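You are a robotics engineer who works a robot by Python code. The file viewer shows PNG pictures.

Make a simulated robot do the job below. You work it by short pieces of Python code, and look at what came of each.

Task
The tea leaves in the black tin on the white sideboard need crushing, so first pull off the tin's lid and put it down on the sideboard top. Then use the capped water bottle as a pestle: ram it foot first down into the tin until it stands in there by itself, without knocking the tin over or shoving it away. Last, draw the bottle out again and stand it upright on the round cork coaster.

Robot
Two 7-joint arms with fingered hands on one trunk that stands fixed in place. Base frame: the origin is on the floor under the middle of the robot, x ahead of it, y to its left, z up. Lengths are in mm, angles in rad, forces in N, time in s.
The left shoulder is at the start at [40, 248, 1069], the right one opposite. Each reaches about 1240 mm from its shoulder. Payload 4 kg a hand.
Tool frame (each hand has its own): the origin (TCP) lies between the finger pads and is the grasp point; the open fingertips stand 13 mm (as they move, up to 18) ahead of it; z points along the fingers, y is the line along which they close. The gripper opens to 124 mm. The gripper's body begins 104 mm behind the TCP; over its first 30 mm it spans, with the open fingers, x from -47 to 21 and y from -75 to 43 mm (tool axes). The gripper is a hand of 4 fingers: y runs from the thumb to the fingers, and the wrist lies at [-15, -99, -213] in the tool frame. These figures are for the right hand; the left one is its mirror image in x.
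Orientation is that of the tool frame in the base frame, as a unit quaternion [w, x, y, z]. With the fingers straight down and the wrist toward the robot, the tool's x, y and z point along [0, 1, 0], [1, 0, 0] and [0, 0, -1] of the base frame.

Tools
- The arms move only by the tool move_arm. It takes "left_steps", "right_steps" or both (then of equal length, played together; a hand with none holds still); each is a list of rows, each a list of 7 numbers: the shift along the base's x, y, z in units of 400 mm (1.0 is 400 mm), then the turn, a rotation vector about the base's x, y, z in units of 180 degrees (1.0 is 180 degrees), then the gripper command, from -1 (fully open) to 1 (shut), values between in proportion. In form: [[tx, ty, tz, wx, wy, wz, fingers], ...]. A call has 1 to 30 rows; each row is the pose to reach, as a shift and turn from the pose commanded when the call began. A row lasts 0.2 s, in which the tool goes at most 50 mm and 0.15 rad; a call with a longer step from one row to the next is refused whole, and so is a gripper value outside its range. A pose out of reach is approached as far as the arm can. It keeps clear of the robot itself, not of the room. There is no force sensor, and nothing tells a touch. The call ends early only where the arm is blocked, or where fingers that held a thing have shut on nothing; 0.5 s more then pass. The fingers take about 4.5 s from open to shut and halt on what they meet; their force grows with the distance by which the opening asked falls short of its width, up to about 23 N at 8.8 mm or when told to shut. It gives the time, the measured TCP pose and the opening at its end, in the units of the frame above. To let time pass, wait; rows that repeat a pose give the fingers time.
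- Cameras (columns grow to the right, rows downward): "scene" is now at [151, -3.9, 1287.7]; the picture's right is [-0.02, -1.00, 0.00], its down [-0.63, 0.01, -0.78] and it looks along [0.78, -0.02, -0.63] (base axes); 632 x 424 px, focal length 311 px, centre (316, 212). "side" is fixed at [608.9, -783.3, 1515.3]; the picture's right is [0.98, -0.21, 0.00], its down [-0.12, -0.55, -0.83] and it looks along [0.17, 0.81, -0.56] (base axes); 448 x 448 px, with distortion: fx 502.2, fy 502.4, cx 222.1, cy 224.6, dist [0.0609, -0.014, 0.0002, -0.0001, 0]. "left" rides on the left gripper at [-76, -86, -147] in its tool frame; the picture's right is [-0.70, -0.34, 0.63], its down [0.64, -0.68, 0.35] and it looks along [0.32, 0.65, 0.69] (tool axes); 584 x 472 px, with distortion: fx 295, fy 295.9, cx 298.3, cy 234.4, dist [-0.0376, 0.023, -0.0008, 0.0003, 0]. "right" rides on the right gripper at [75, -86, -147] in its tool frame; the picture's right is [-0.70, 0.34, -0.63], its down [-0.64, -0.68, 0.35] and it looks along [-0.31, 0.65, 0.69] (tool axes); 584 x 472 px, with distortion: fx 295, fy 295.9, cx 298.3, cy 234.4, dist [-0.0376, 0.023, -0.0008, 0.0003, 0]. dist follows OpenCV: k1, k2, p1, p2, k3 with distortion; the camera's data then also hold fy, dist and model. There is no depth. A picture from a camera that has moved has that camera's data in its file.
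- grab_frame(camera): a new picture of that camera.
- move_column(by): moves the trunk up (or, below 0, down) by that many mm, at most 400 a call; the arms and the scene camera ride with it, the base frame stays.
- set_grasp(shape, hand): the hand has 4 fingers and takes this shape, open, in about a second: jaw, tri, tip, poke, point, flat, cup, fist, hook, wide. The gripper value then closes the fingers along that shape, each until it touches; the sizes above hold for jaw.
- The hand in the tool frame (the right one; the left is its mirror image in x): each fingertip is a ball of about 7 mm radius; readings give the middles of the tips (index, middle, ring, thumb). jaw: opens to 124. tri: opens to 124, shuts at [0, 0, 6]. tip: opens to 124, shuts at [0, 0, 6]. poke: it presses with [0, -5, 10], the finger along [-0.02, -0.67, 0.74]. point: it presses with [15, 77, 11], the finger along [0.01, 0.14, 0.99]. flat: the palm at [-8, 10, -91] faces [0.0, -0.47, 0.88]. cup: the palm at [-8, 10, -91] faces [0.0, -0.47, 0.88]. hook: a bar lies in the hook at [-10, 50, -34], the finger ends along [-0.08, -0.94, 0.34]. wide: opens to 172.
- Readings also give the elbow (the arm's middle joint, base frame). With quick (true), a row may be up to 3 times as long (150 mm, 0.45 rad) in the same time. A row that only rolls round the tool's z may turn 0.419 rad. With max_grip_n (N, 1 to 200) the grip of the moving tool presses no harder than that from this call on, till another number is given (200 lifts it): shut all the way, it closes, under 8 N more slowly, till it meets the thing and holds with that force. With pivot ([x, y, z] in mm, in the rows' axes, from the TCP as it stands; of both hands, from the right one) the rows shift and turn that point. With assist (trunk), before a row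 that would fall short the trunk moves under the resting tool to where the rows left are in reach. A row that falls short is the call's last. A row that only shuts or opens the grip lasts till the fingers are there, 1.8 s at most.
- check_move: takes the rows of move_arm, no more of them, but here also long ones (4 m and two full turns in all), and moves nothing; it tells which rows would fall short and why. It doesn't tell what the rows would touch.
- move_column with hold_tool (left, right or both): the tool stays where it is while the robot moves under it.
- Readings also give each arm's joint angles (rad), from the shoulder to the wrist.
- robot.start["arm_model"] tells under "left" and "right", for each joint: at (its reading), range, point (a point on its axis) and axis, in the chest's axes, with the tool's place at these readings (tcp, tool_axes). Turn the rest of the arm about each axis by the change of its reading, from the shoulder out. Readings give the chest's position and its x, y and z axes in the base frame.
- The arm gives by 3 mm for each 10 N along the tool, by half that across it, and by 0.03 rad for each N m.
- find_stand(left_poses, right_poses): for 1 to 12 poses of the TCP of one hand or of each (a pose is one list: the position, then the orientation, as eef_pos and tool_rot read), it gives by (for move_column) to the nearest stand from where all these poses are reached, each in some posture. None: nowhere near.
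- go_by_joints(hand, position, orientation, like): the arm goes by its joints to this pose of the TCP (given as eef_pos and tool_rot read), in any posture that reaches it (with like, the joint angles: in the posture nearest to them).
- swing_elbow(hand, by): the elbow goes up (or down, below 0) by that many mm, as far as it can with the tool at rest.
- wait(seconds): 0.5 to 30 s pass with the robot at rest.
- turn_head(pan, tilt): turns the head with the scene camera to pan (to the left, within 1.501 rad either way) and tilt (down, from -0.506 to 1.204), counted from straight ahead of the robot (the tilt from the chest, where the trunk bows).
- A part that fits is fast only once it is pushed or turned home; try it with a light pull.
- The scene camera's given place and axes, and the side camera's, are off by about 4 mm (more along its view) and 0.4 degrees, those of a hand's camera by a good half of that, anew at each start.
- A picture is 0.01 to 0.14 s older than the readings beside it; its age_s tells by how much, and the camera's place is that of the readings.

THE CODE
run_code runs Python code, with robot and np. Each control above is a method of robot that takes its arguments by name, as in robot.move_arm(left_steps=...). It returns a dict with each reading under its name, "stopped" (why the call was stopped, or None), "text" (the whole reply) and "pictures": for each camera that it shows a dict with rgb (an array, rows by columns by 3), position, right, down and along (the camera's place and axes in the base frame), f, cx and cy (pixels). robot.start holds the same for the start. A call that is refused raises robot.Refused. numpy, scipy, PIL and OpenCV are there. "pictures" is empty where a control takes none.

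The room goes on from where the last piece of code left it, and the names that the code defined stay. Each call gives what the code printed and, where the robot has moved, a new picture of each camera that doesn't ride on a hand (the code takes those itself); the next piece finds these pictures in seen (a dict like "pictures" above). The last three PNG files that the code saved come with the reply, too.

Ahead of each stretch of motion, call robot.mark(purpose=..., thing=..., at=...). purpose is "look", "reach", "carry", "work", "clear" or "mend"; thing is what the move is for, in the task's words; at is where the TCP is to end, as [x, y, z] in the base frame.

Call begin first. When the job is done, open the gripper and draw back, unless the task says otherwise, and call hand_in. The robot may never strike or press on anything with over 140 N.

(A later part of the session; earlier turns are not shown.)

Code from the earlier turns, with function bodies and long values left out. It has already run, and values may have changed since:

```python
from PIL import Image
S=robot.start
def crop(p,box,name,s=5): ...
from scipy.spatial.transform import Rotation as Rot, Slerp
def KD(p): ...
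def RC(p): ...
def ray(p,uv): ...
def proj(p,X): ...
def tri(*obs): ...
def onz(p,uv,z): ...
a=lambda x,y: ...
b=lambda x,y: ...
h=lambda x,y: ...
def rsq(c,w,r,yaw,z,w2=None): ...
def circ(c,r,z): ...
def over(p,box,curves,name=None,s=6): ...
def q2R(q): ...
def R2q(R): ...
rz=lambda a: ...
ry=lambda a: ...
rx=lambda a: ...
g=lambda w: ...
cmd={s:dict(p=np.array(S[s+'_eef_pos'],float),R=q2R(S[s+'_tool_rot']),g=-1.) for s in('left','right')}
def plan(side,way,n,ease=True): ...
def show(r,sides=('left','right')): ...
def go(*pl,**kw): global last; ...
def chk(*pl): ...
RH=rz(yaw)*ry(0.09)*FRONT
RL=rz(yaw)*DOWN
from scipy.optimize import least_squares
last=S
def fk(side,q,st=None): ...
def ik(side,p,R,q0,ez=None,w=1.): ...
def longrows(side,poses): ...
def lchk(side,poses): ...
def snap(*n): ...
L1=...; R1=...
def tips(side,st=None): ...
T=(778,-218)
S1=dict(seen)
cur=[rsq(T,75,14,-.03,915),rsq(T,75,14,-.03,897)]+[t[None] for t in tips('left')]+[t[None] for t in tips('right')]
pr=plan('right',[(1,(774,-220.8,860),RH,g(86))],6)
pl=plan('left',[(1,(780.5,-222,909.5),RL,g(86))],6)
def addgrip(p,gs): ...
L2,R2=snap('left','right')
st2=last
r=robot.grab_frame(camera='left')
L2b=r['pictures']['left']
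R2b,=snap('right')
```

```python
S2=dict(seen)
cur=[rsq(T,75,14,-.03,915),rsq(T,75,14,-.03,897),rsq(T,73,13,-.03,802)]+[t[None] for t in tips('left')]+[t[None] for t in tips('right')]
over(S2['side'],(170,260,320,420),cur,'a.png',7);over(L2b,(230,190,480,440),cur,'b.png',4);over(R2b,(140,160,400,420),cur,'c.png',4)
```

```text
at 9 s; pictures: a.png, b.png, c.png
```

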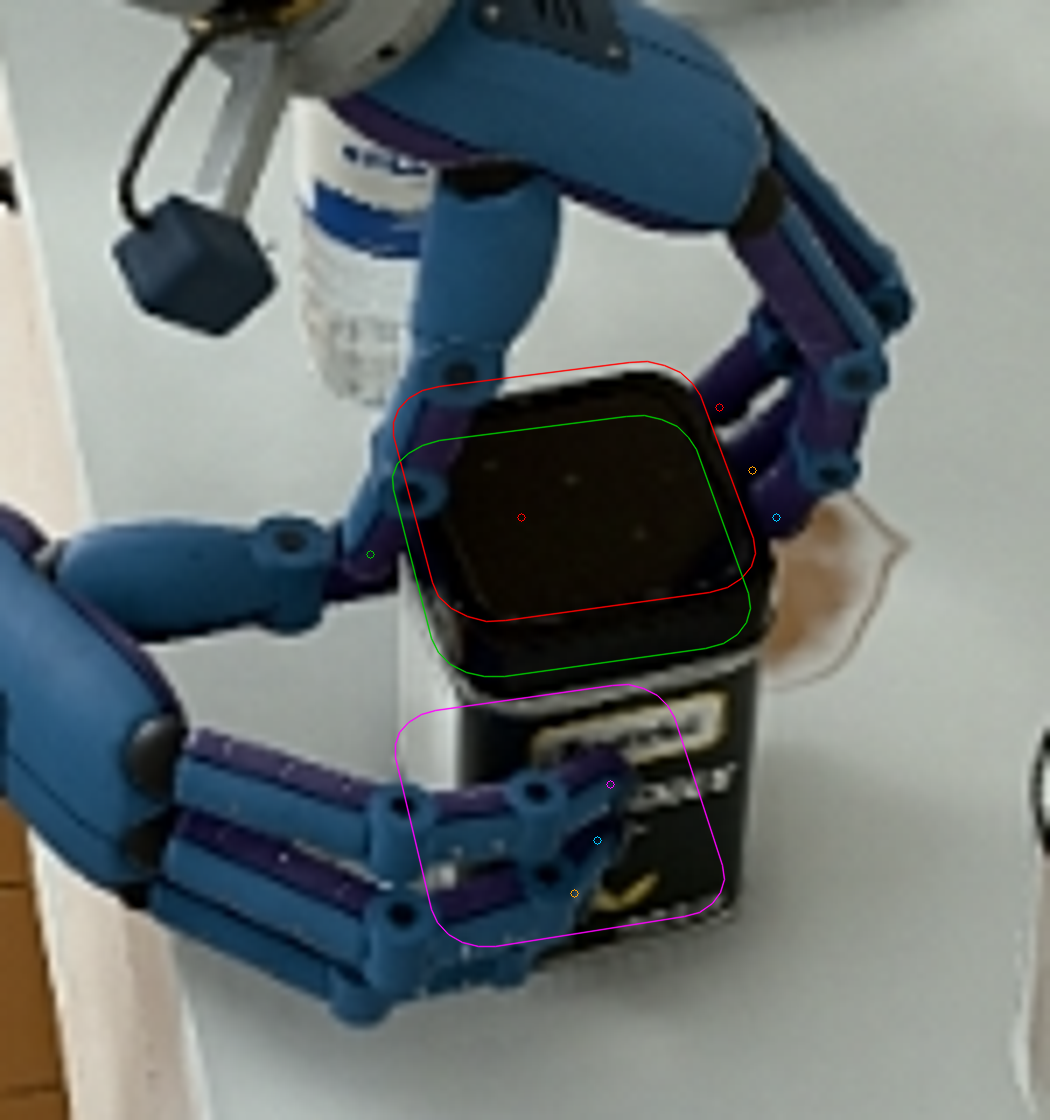

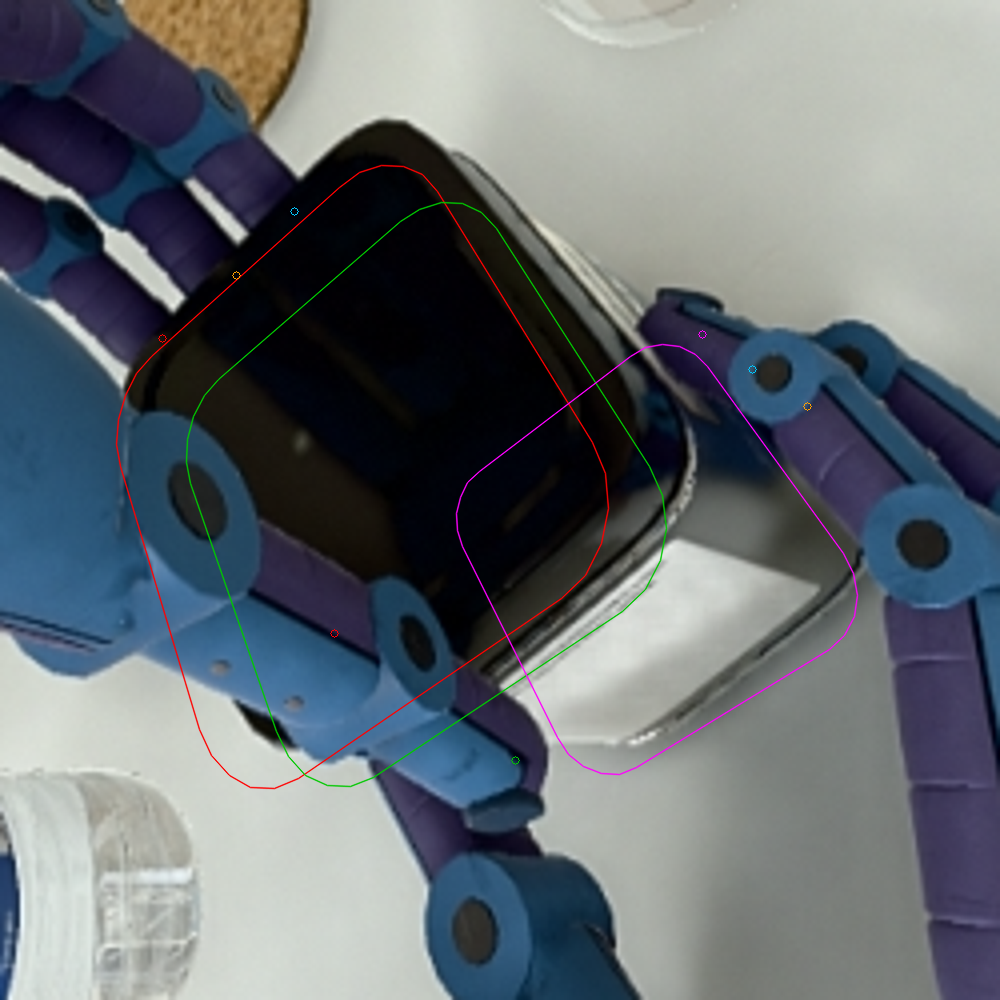

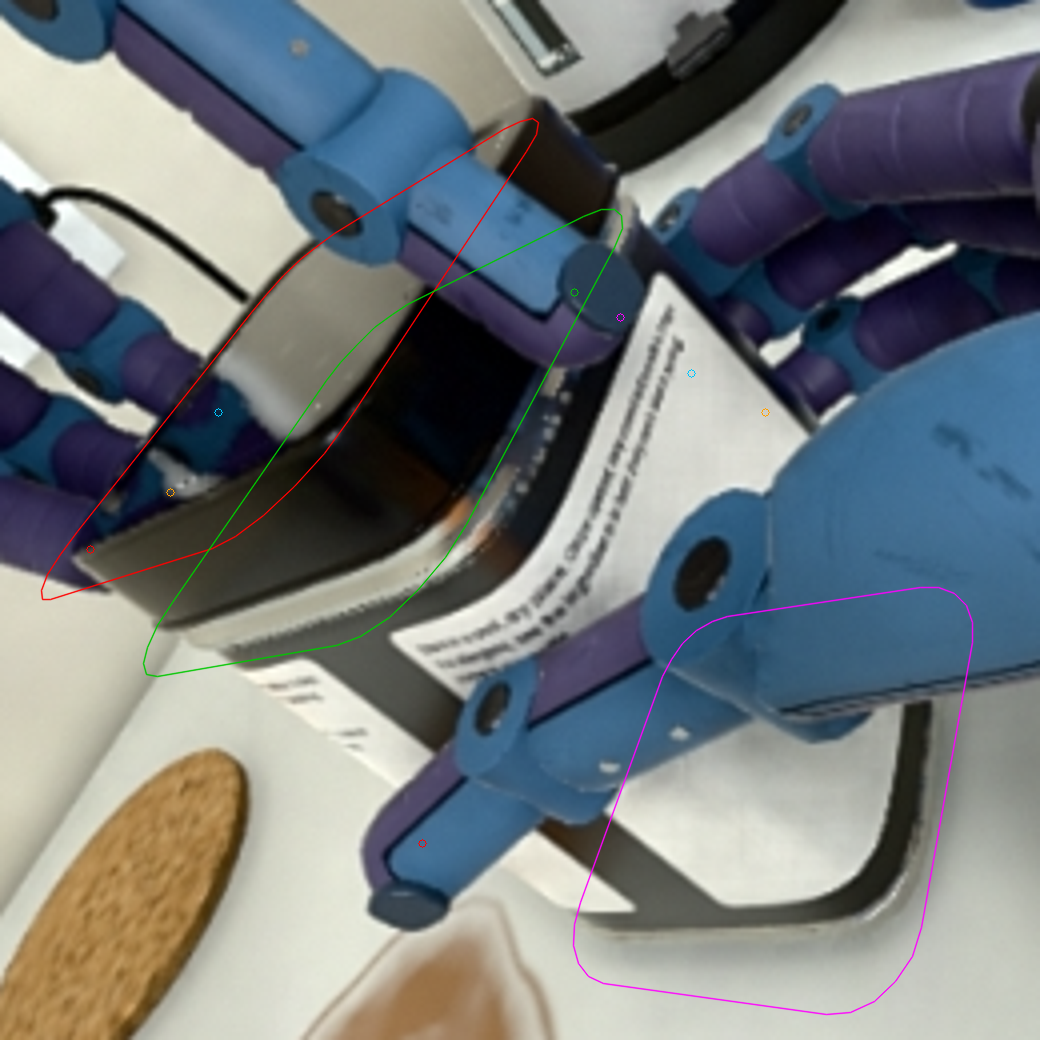

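```python
robot.mark(purpose='work',thing="tin's lid (pull it off)",at=[780,-222,950])
pl=plan('left',[(1,(780.5,-222,950),None,None)],8)
go(pl)
L3,R3=snap('left','right'); st3=last
crop(L3,(0,0,584,472),'a.png',2);crop(R3,(0,0,584,472),'b.png',2)
```

```text
!!! t: 10.9
left_eef_pos: [778.8, -220.7, 950.7]
left_tool_rot: [-0.002, 0.717, 0.697, 0.0]
left_grip_width: 47.1
left_shape: jaw
left_fingertips: [[-7.5, 26.2, 2.4], [9.7, 33.1, 4.6], [25.2, 34.9, 0.0], [-1.0, -20.0, 9.7]]
left_joint angles: [1.714, 0.087, -1.368, 1.496, 0.916, -1.614, 1.295]
left_elbow: [559.9, 258.5, 1075.9]
right_eef_pos: [772.2, -220.5, 862.7]
right_tool_rot: [0.012, 0.74, -0.01, 0.673]
right_grip_width: 85.7
right_shape: jaw
right_fingertips: [[8.1, 47.9, 4.4], [-9.0, 49.1, 5.4], [-25.4, 48.0, -0.2], [-0.2, -46.1, 5.9]]
right_joint angles: [0.592, 0.398, -0.632, 2.082, -0.831, -1.613, 2.527]
right_elbow: [275.6, -431.8, 640.1]
left joints allow a turn about the tool's z of: [3.316, -1.92]
trunk travel left (down, up): [-232.0, 246.0]
chest position: [6.4, -1.0, 1071.9]
chest axes: [[0.9886, 0.0003, -0.1506], [0.0, 1.0, 0.0017], [0.1506, -0.0017, 0.9886]]
head pan, tilt: [-0.024, 0.527]
stopped in row 8 (left hand): the held thing left the tool; the commanded pose is now the measured one
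t 10.9 stopped stopped in row 8 (left hand): the held thing left the tool; the commanded pose is now the measured one
left [ 778.8 -220.7  950.7] cmd [ 780.5 -222.   950. ] rot err [0.003 0.003 0.002] w 47.1
   tips [[-7.5, 26.2, 2.4], [9.7, 33.1, 4.6], [25.2, 34.9, 0.0], [-1.0, -20.0, 9.7]] 
   q [1.714, 0.087, -1.368, 1.496, 0.916, -1.614, 1.295] elbow [559.9, 258.5, 1075.9]
right [ 772.2 -220.5  862.7] cmd [ 774.  -220.8  860. ] rot err [-0.004  0.005 -0.001] w 85.7
   tips [[8.1, 47.9, 4.4], [-9.0, 49.1, 5.4], [-25.4, 48.0, -0.2], [-0.2, -46.1, 5.9]] 
   q [0.592, 0.398, -0.632, 2.082, -0.831, -1.613, 2.527] elbow [275.6, -431.8, 640.1]
at 11 s; pictures: scene, side, a.png, b.png
```

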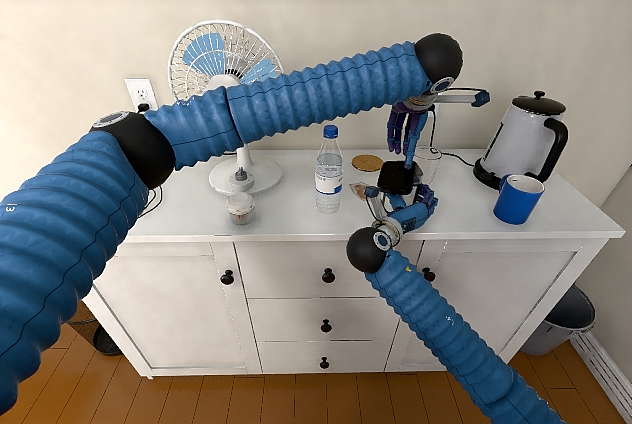

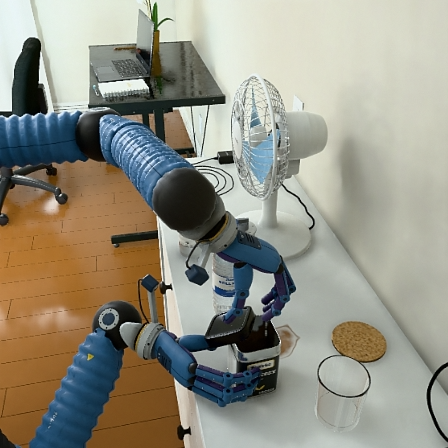

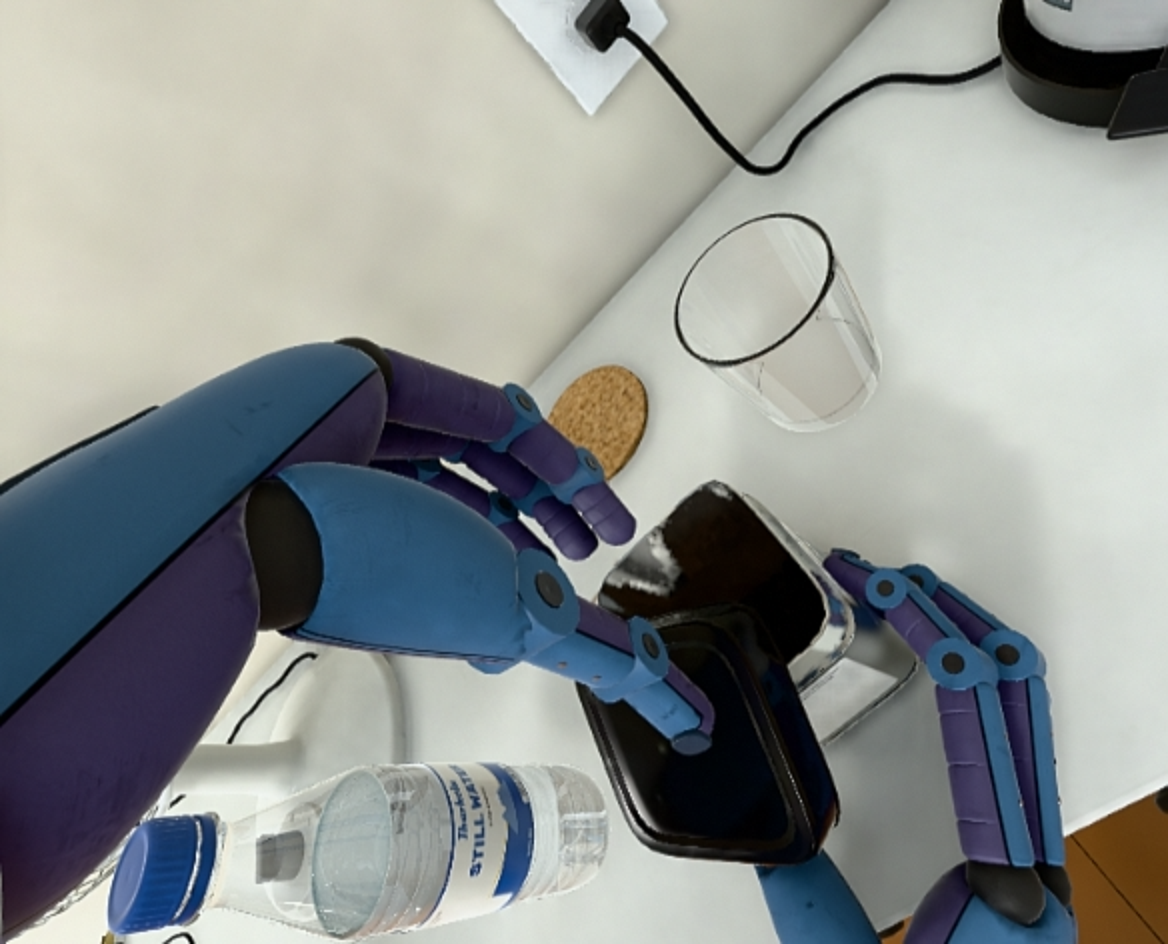

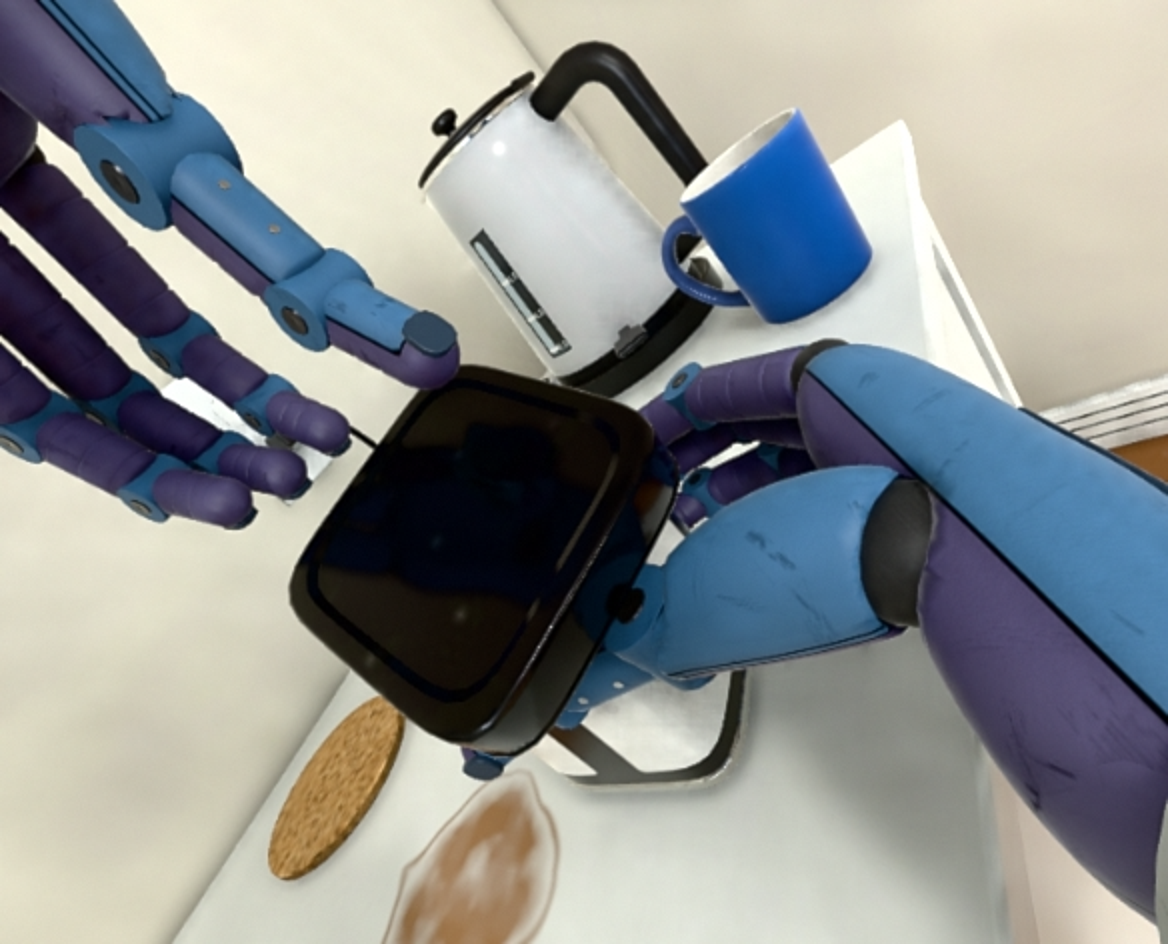

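```python
L4,R4,SC4,SD4=snap('left','right','scene','side')
def cropg(p,box,name,s=5,gam=.55):
    im=(255*(np.asarray(p['rgb'])/255.)**gam).astype(np.uint8)
    crop(dict(rgb=im),box,name,s)
cropg(L4,(250,210,490,450),'a.png',5);cropg(R4,(120,150,380,410),'b.png',4);cropg(SD4,(190,280,310,410),'c.png',8)
print(L4['position'],L3['position'],R4['position'],R3['position'])
```

```text
[ 691.3 -293.3 1097.3] [ 691.2 -293.4 1097.3] [ 636.6 -129.6  950.3] [ 636.6 -129.7  950.2]
at 13 s; pictures: a.png, b.png, c.png
```

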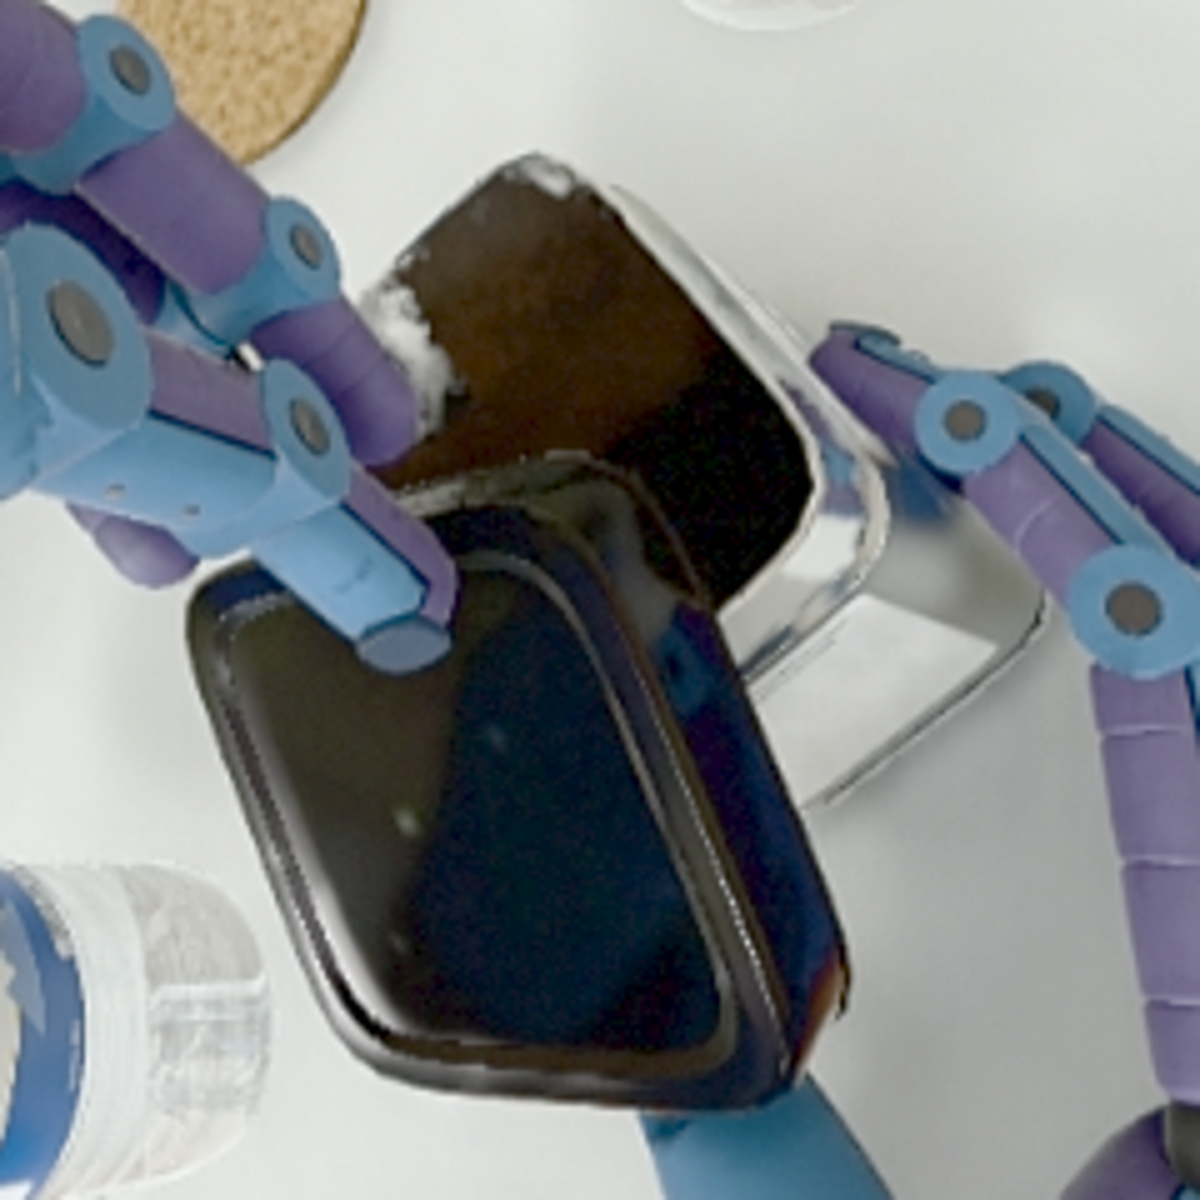

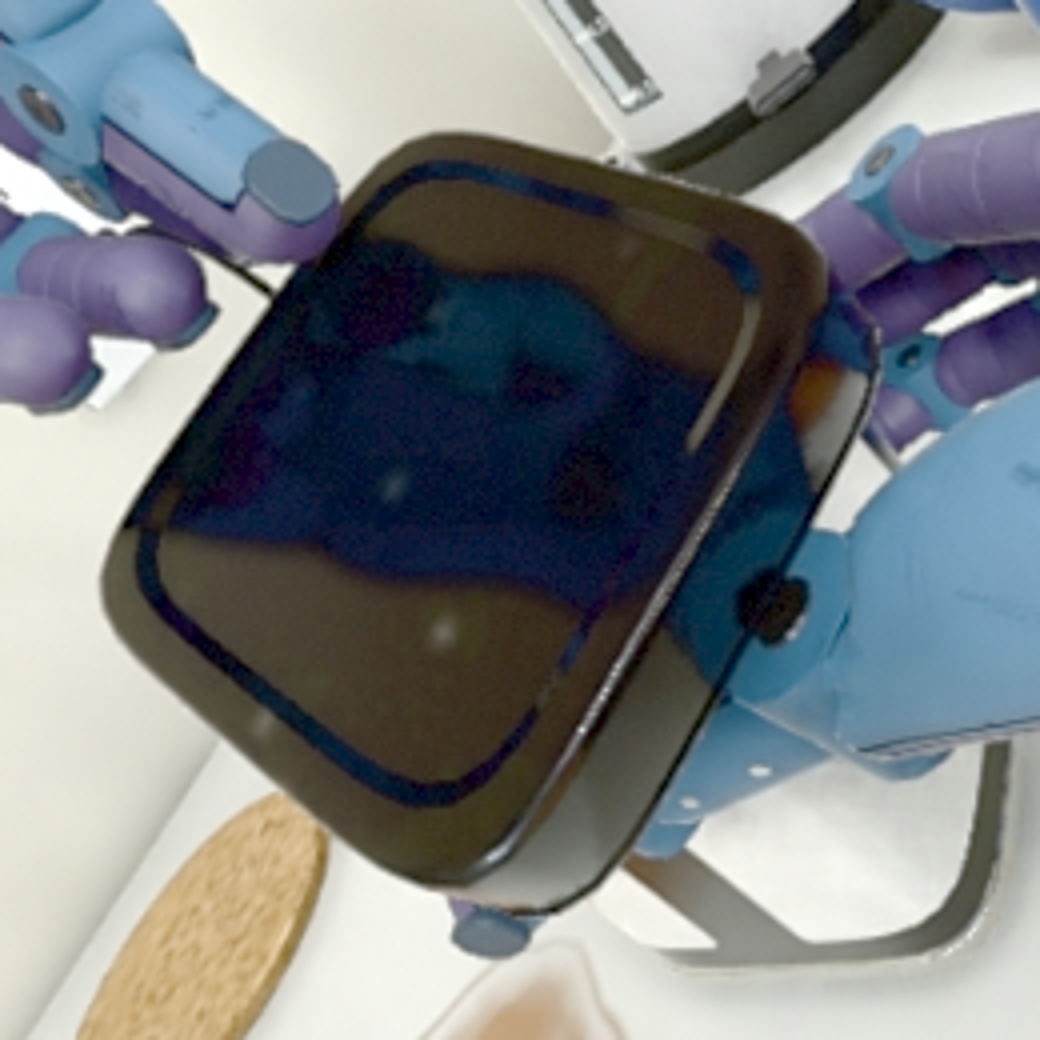

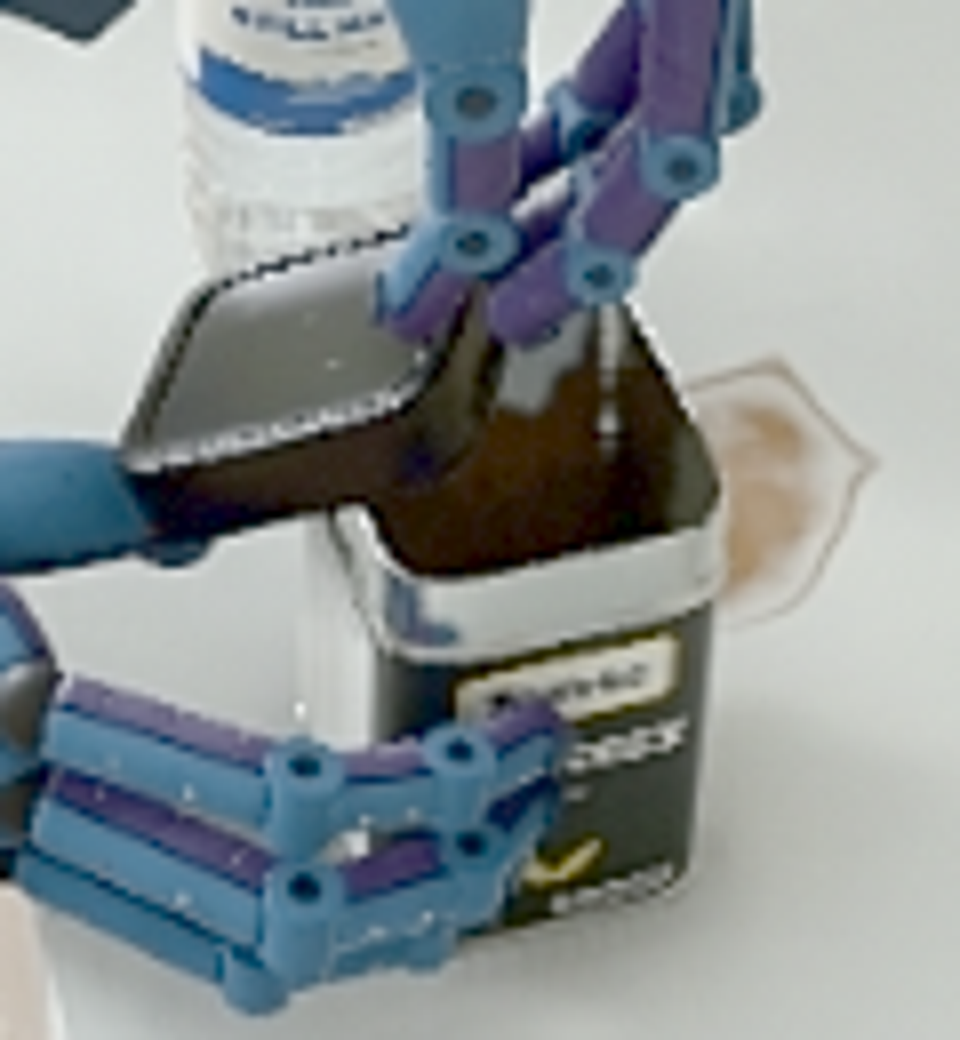

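```python
from scipy.spatial import ConvexHull
def pix(pts,box,s): return np.array(pts,float)/s+np.array(box[:2])-.5
def hulld(uv,obs):
    H=ConvexHull(uv); return (obs@H.equations[:,:2].T+H.equations[:,2]).max(1)
def adj(p,d):
    q=dict(p); R=RC(p); q['position']=np.array(p['position'])+R.T@np.array(d[:3],float)
    R2=Rot.from_rotvec(d[3:6]).as_matrix()@R; q['right'],q['down'],q['along']=R2; return q
dL=np.array([2.8,-.5,0,0,0,0])
oL=pix([(187,620),(197,680),(250,825),(310,975),(345,1045),(390,1078),(520,1097),(690,1110),(760,1105),(800,1078),(848,1000),(846,955),(800,815),(745,680),(700,580),(640,480),(590,453),(530,458),(420,487),(200,585)],(250,210),5)
oR=pix([(100,585),(110,540),(160,455),(270,305),(350,195),(410,142),(460,131),(600,160),(730,197),(790,220),(820,255),(878,335),(872,400),(810,520),(720,705),(640,835),(595,892),(545,912),(480,900),(400,875),(330,830),(220,740),(125,650)],(120,150),4)
oS=pix([(122,458),(150,380),(195,300),(240,270),(400,228),(160,535),(250,530),(330,508)],(190,280),8)
def lidpts(x,w=74.5,hh=17.):
    P=np.vstack([rsq((0,0),w-2,13,0,0),rsq((0,0),w,14,0,-1.2),rsq((0,0),w,14,0,-hh)])
    return Rot.from_rotvec(x[3:6]).apply(P)+x[:3]
def f(x):
    P=lidpts(x,x[6],x[7])
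    return np.r_[hulld(proj(adj(L4,dL),P+x[8:11]),oL),hulld(proj(R4,P+x[11:14]),oR),hulld(proj(SD4,P),oS),x[8:14]/3,(x[6]-74.5)/1]
s=least_squares(f,np.r_[745,-195,918,0,-.35,-.4,74.5,17,np.zeros(6)]);X=s.x
print(X,np.abs(s.fun).max(),s.fun.std()); RLid=Rot.from_rotvec(X[3:6]);print(RLid.as_matrix())
def lidc(x,o=0): return [Rot.from_rotvec(x[3:6]).apply(rsq((0,0),x[6],14,0,z))+x[:3]+o for z in(0,-x[7])]
T2=(781,-226)
tc=[rsq(T2,72,13,.04,913),rsq(T2,75,14,.04,895)]
over(adj(L4,dL),(250,210,490,450),lidc(X,X[8:11])+tc,'a.png',4);over(R4,(120,150,380,410),lidc(X,X[11:14]),'b.png',4)
A_=over(SD4,(190,280,310,410),lidc(X)+tc,None,6);B_=over(SC4,(350,120,450,250),lidc(X)+tc,None,6);Image.fromarray(np.hstack([A_,B_])).save('c.png')
for n,v in dict(back=(37,0),front=(-37,0),left=(0,37),right=(0,-37)).items(): print(n,RLid.apply([*v,0])+X[:3],RLid.apply([*v,-17])+X[:3])
```

```text
[ 743.936 -198.081  918.509   -0.25    -0.441   -0.392   74.61    17.533    1.562   -1.637    1.661   -0.489   -0.878   -3.464] 1.7241292583079257 0.63168212615395
[[ 0.832  0.419 -0.364]
 [-0.313  0.896  0.317]
 [ 0.459 -0.15   0.876]]
back [ 774.711 -209.647  935.483] [ 780.901 -215.03   920.593]
front [ 713.161 -186.515  901.534] [ 719.351 -191.898  886.644]
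left [ 759.441 -164.945  912.975] [ 765.631 -170.329  898.085]
right [ 728.431 -231.216  924.043] [ 734.62  -236.6    909.153]
at 13 s; pictures: a.png, b.png, c.png
```

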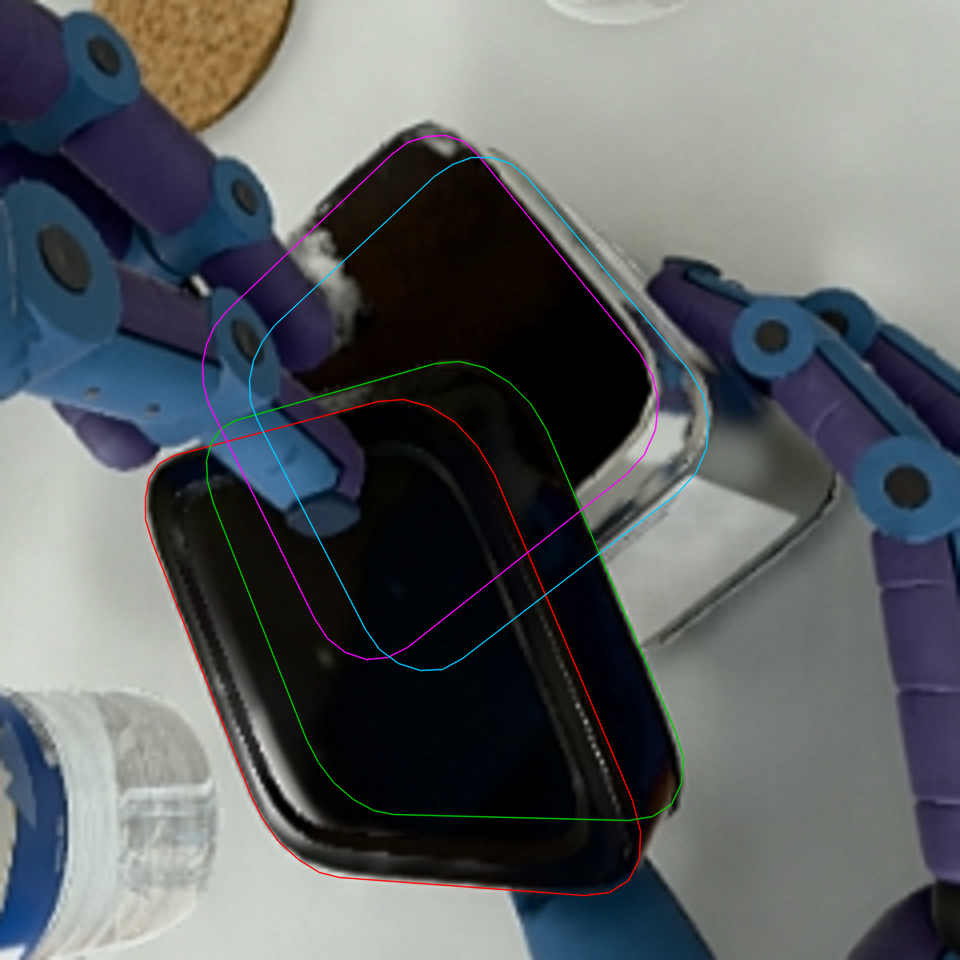

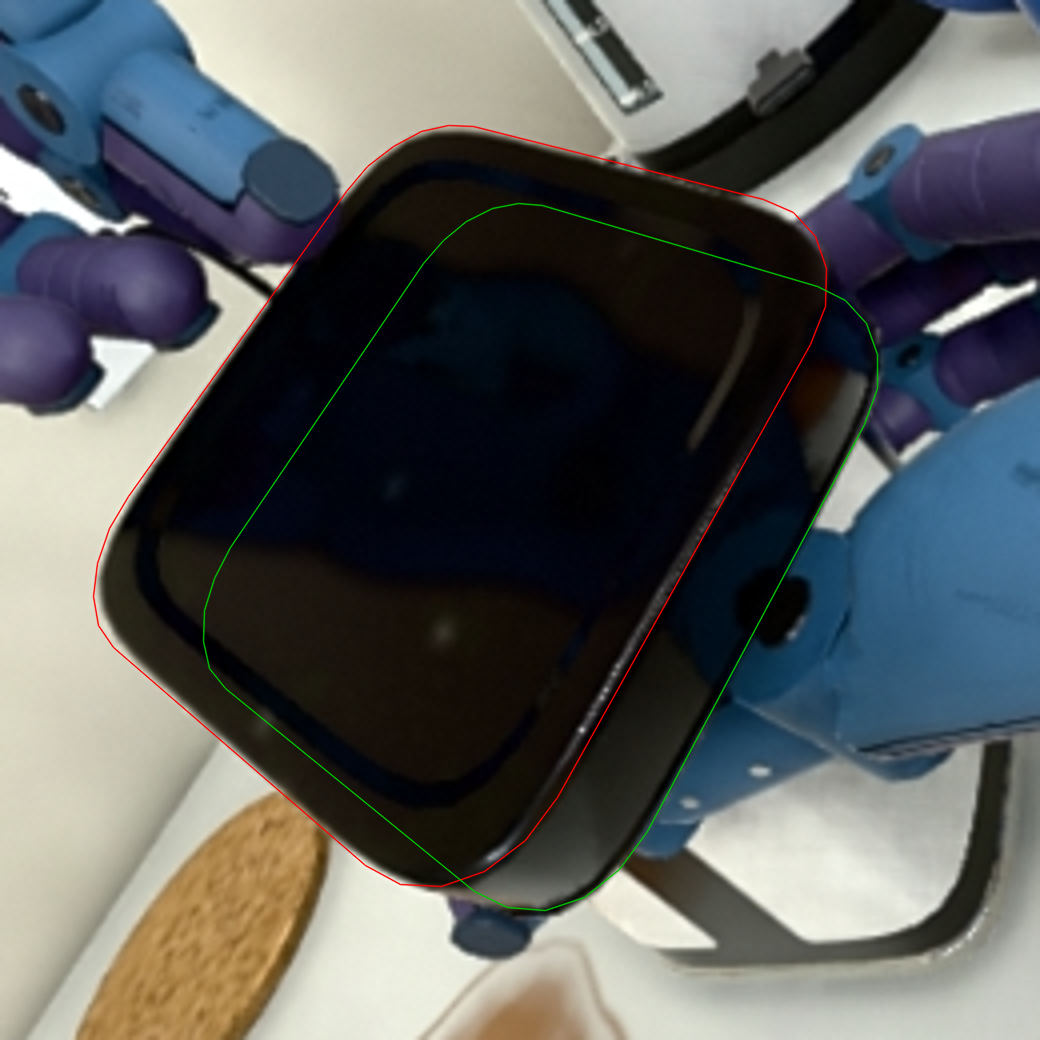

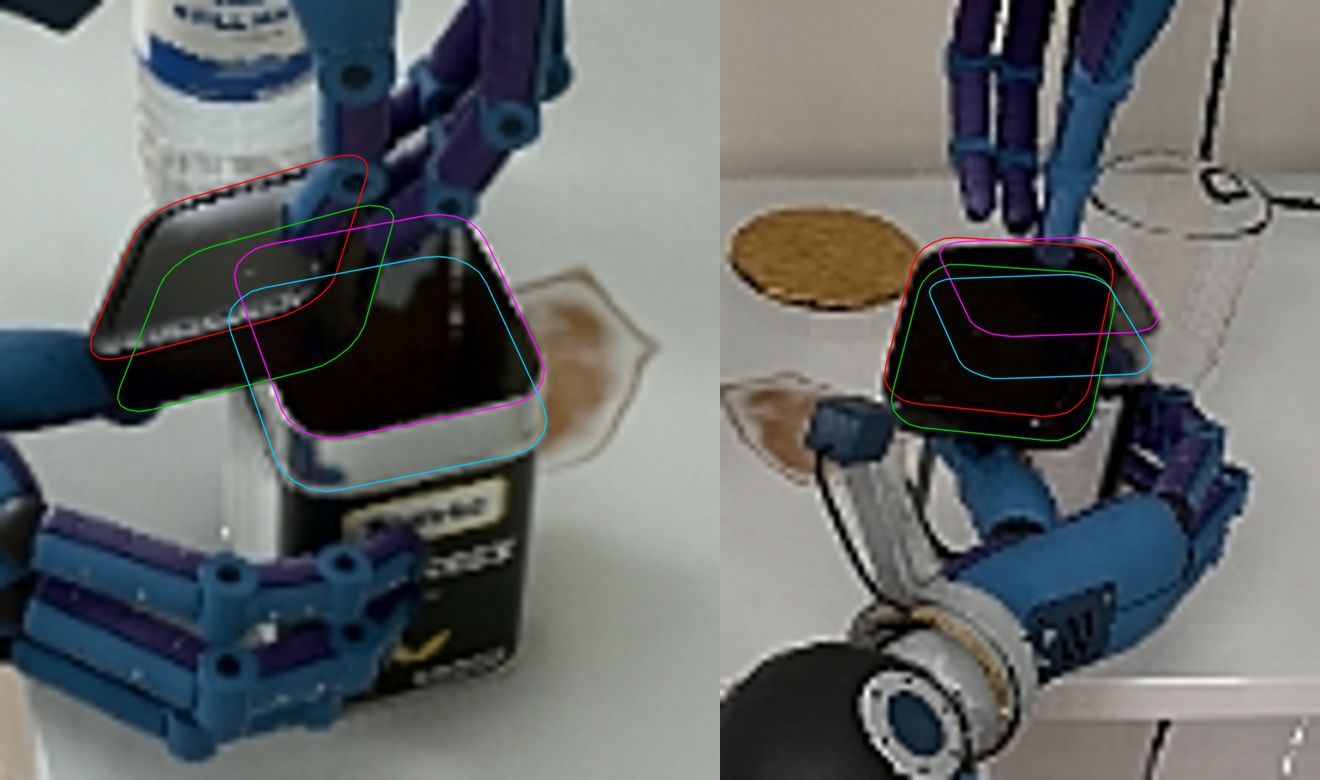

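```python
cmd['left']=dict(p=np.array(st3['left_eef_pos'],float),R=q2R(st3['left_tool_rot']),g=1.)
print('lid moved between the pictures?',np.abs(R3['rgb'][300:380,150:300].astype(float)-R4['rgb'][300:380,150:300]).mean())
av,bv,nv=RLid.as_matrix().T; C=X[:3]+np.array([1.5,-1.6,0.5])
opts={1:np.array([bv,av,-nv]).T,2:np.array([av,-bv,-nv]).T,3:np.array([-av,bv,-nv]).T}
for k,M in opts.items():
    R=Rot.from_matrix(M); G=C-4*nv-2.2*M[:,1]
    pl=plan('left',[(.2,(774,-218,980),cmd['left']['R'],None),(.75,G+55*nv,R,None),(1,G+25*nv,None,g(100))],26)
    t=robot.check_move(left_steps=pl['rows']+longrows('left',[(G,R)]))['text']
    print(k,G,pl['dr'],t)
    q,e,el=ik('left',G,R,st3['left_joint angles'],1050);print(q,e,el,'wrist',fk('left',q)[2][5])
    print(' right cam in tool',R.inv().apply(np.array(R4['position'])-G),' cap in tool',R.inv().apply(np.array([778,-50,1016])-G))
crop(SD4,(60,170,330,440),'a.png',4);crop(SC4,(300,20,510,290),'b.png',4)
```

```text
lid moved between the pictures? 4.970138888888889
1 [ 745.062 -200.26   914.496] 0.06556204227494306 every row is in reach
left fingertips at the last pose, as now bent (base frame): [[746.0, -210.0, 913.0], [754.0, -195.0, 911.0], [759.0, -179.0, 913.0], [733.0, -197.0, 901.0]]
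[ 1.677  0.346 -1.556  1.89   0.468 -1.096  1.478] 0.005024743289244251 [ 541.723  390.475 1048.776] wrist [ 591.348  -88.397 1053.511]
 right cam in tool [ 12.472 -95.876 -93.226]  cap in tool [ 133.187   26.994 -124.493]
2 [ 747.814 -198.977  915.176] 0.20770211362928867 every row is in reach
left fingertips at the last pose, as now bent (base frame): [[741.0, -201.0, 908.0], [755.0, -207.0, 916.0], [767.0, -210.0, 927.0], [757.0, -186.0, 907.0]]
[ 1.658  0.354 -1.442  1.613  1.817 -0.805 -0.993] 0.021185099560561013 [ 540.317  394.532 1043.399] wrist [ 724.219  -47.53  1094.014]
 right cam in tool [-98.076 -10.272 -93.226]  cap in tool [  24.794 -130.987 -124.493]
3 [ 745.97  -202.918  915.834] 0.13480323042999848 every row is in reach
left fingertips at the last pose, as now bent (base frame): [[755.0, -204.0, 915.0], [742.0, -198.0, 907.0], [727.0, -191.0, 904.0], [741.0, -220.0, 912.0]]
[ 1.669  0.082 -1.436  1.624  0.893 -1.949  2.698] 0.006466652512951351 [ 561.401  255.002 1048.279] wrist [ 614.356 -219.485 1110.432]
 right cam in tool [ 98.076  14.672 -93.226]  cap in tool [ -24.794  135.387 -124.493]
at 13 s; pictures: scene, side, a.png, b.png
```

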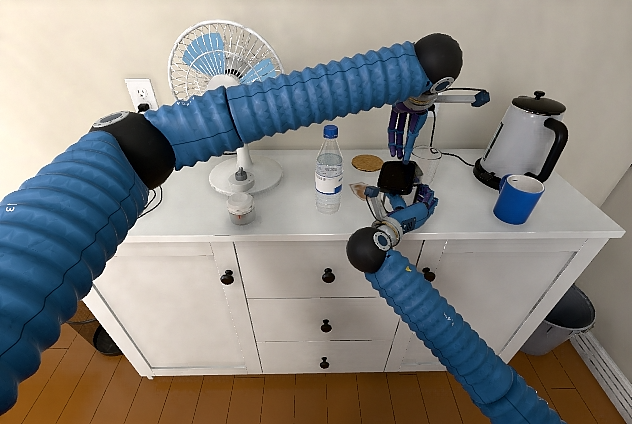

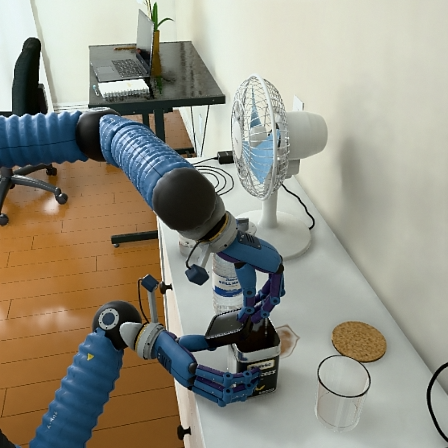

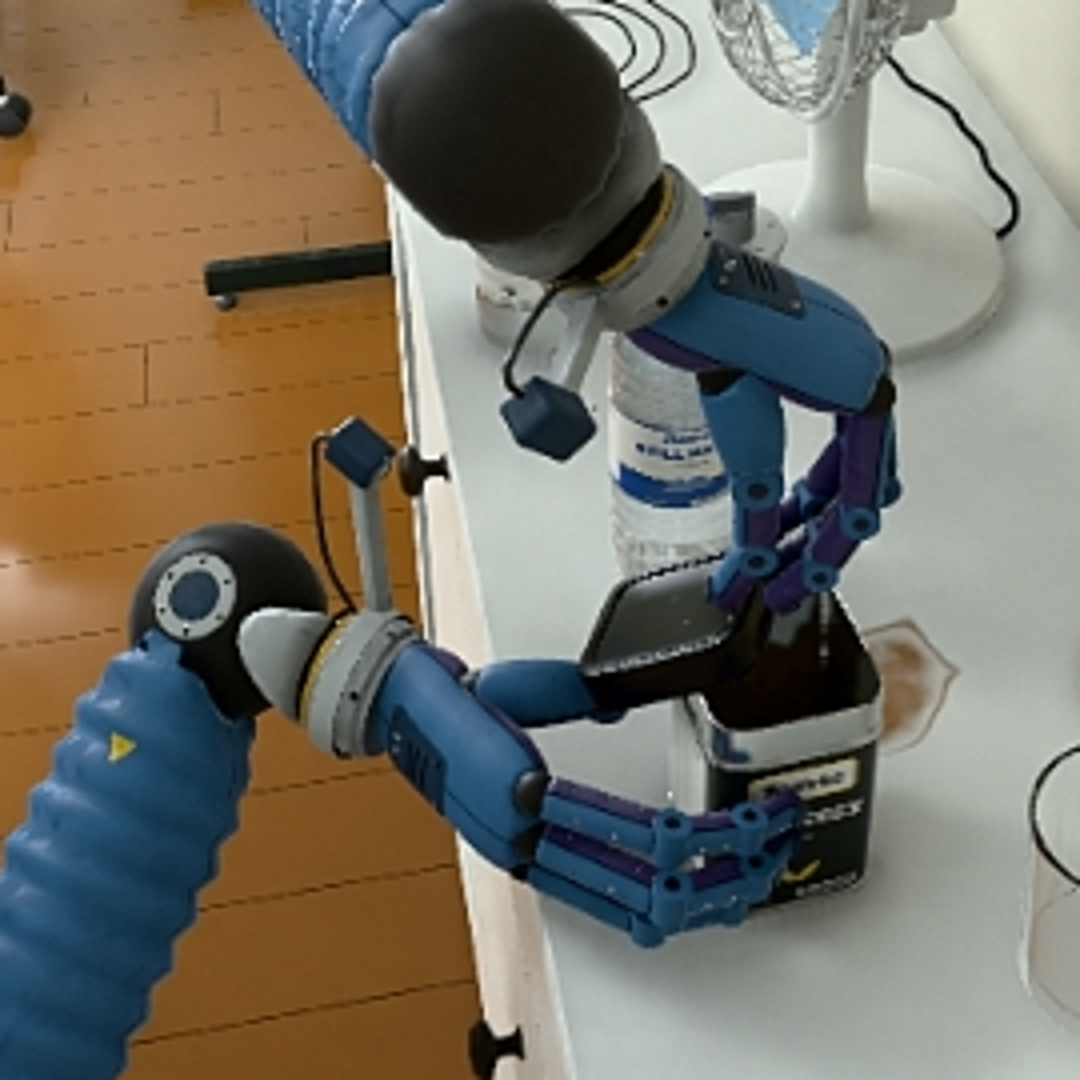

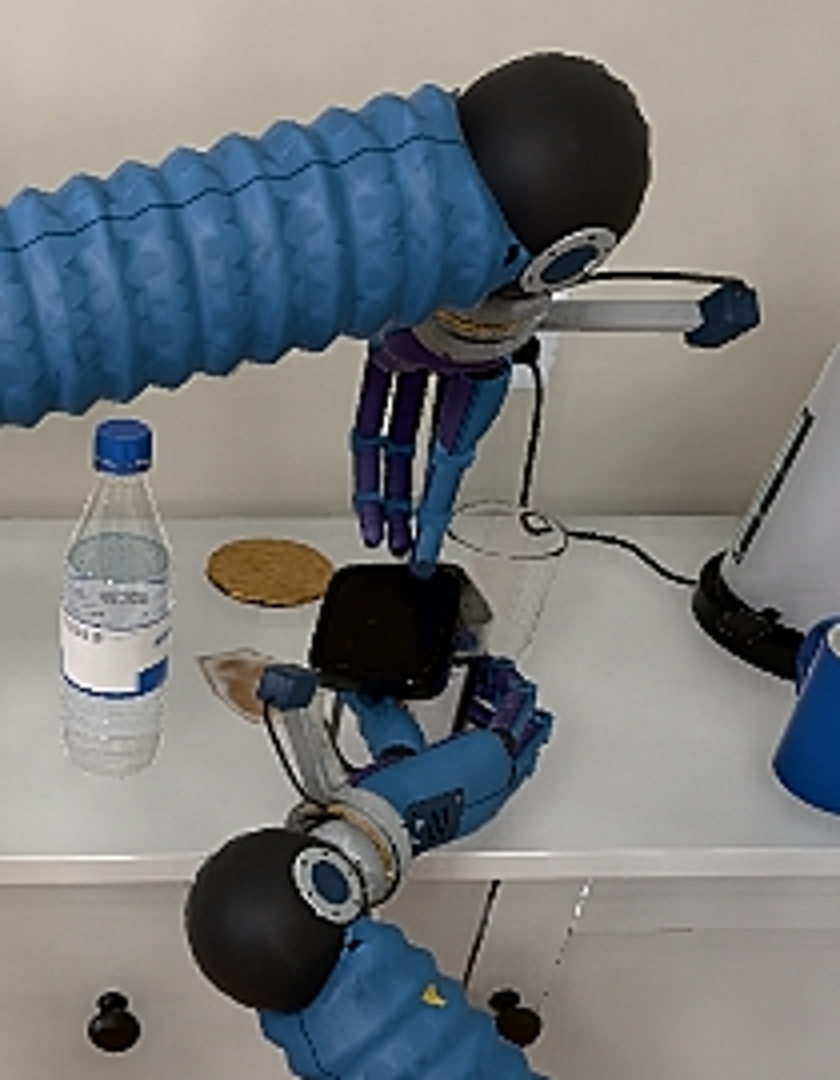

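```python
RG=Rot.from_matrix(opts[2]); G=C-3*nv+2.2*bv-4*av
robot.mark(purpose='mend',thing="tin's lid (slipped, lies on the rim)",at=[float(v) for v in G])
pl=plan('left',[(.06,None,None,1.),(.1,(775,-219,972),cmd['left']['R'],None),(.45,(752,-200,985),None,None),(.87,G+42*nv,RG,None),(.93,None,None,g(100)),(1,G+18*nv,None,g(100))],27)
print(pl['dp'],pl['dr'])
go(pl)
L5,R5=snap('left','right'); st5=last
cur=lidc(X,X[11:14])+[t[None] for t in tips('left')]
over(R5,(0,0,584,472),cur,'b.png',2)
cur=lidc(X,X[8:11])+[t[None] for t in tips('left')]
over(adj(L5,dL),(0,0,584,472),cur,'a.png',2);
```

```text
6.318929000666935 0.1432198205075433
t 18.7 stopped None
left [ 738.4 -191.6  930.4] cmd [ 737.569 -191.71   929.983] rot err [-0.003  0.006 -0.004] w 99.4
   tips [[-7.7, 57.0, 5.1], [8.9, 55.4, 5.0], [25.3, 57.7, -0.6], [1.3, -58.8, 4.1]] 
   q [1.548, 0.353, -1.264, 1.662, 1.684, -0.944, -0.927] elbow [535.8, 396.6, 998.0]
right [ 772.2 -220.2  862.6] cmd [ 774.  -220.8  860. ] rot err [-0.004  0.005 -0.001] w 86.8
   tips [[8.5, 49.5, 4.7], [-9.3, 50.0, 4.1], [-25.7, 49.5, -0.5], [-0.2, -43.2, 7.7]] 
   q [0.588, 0.4, -0.63, 2.082, -0.831, -1.611, 2.529] elbow [274.6, -432.0, 642.8]
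at 19 s; pictures: scene, side, b.png, a.png
```

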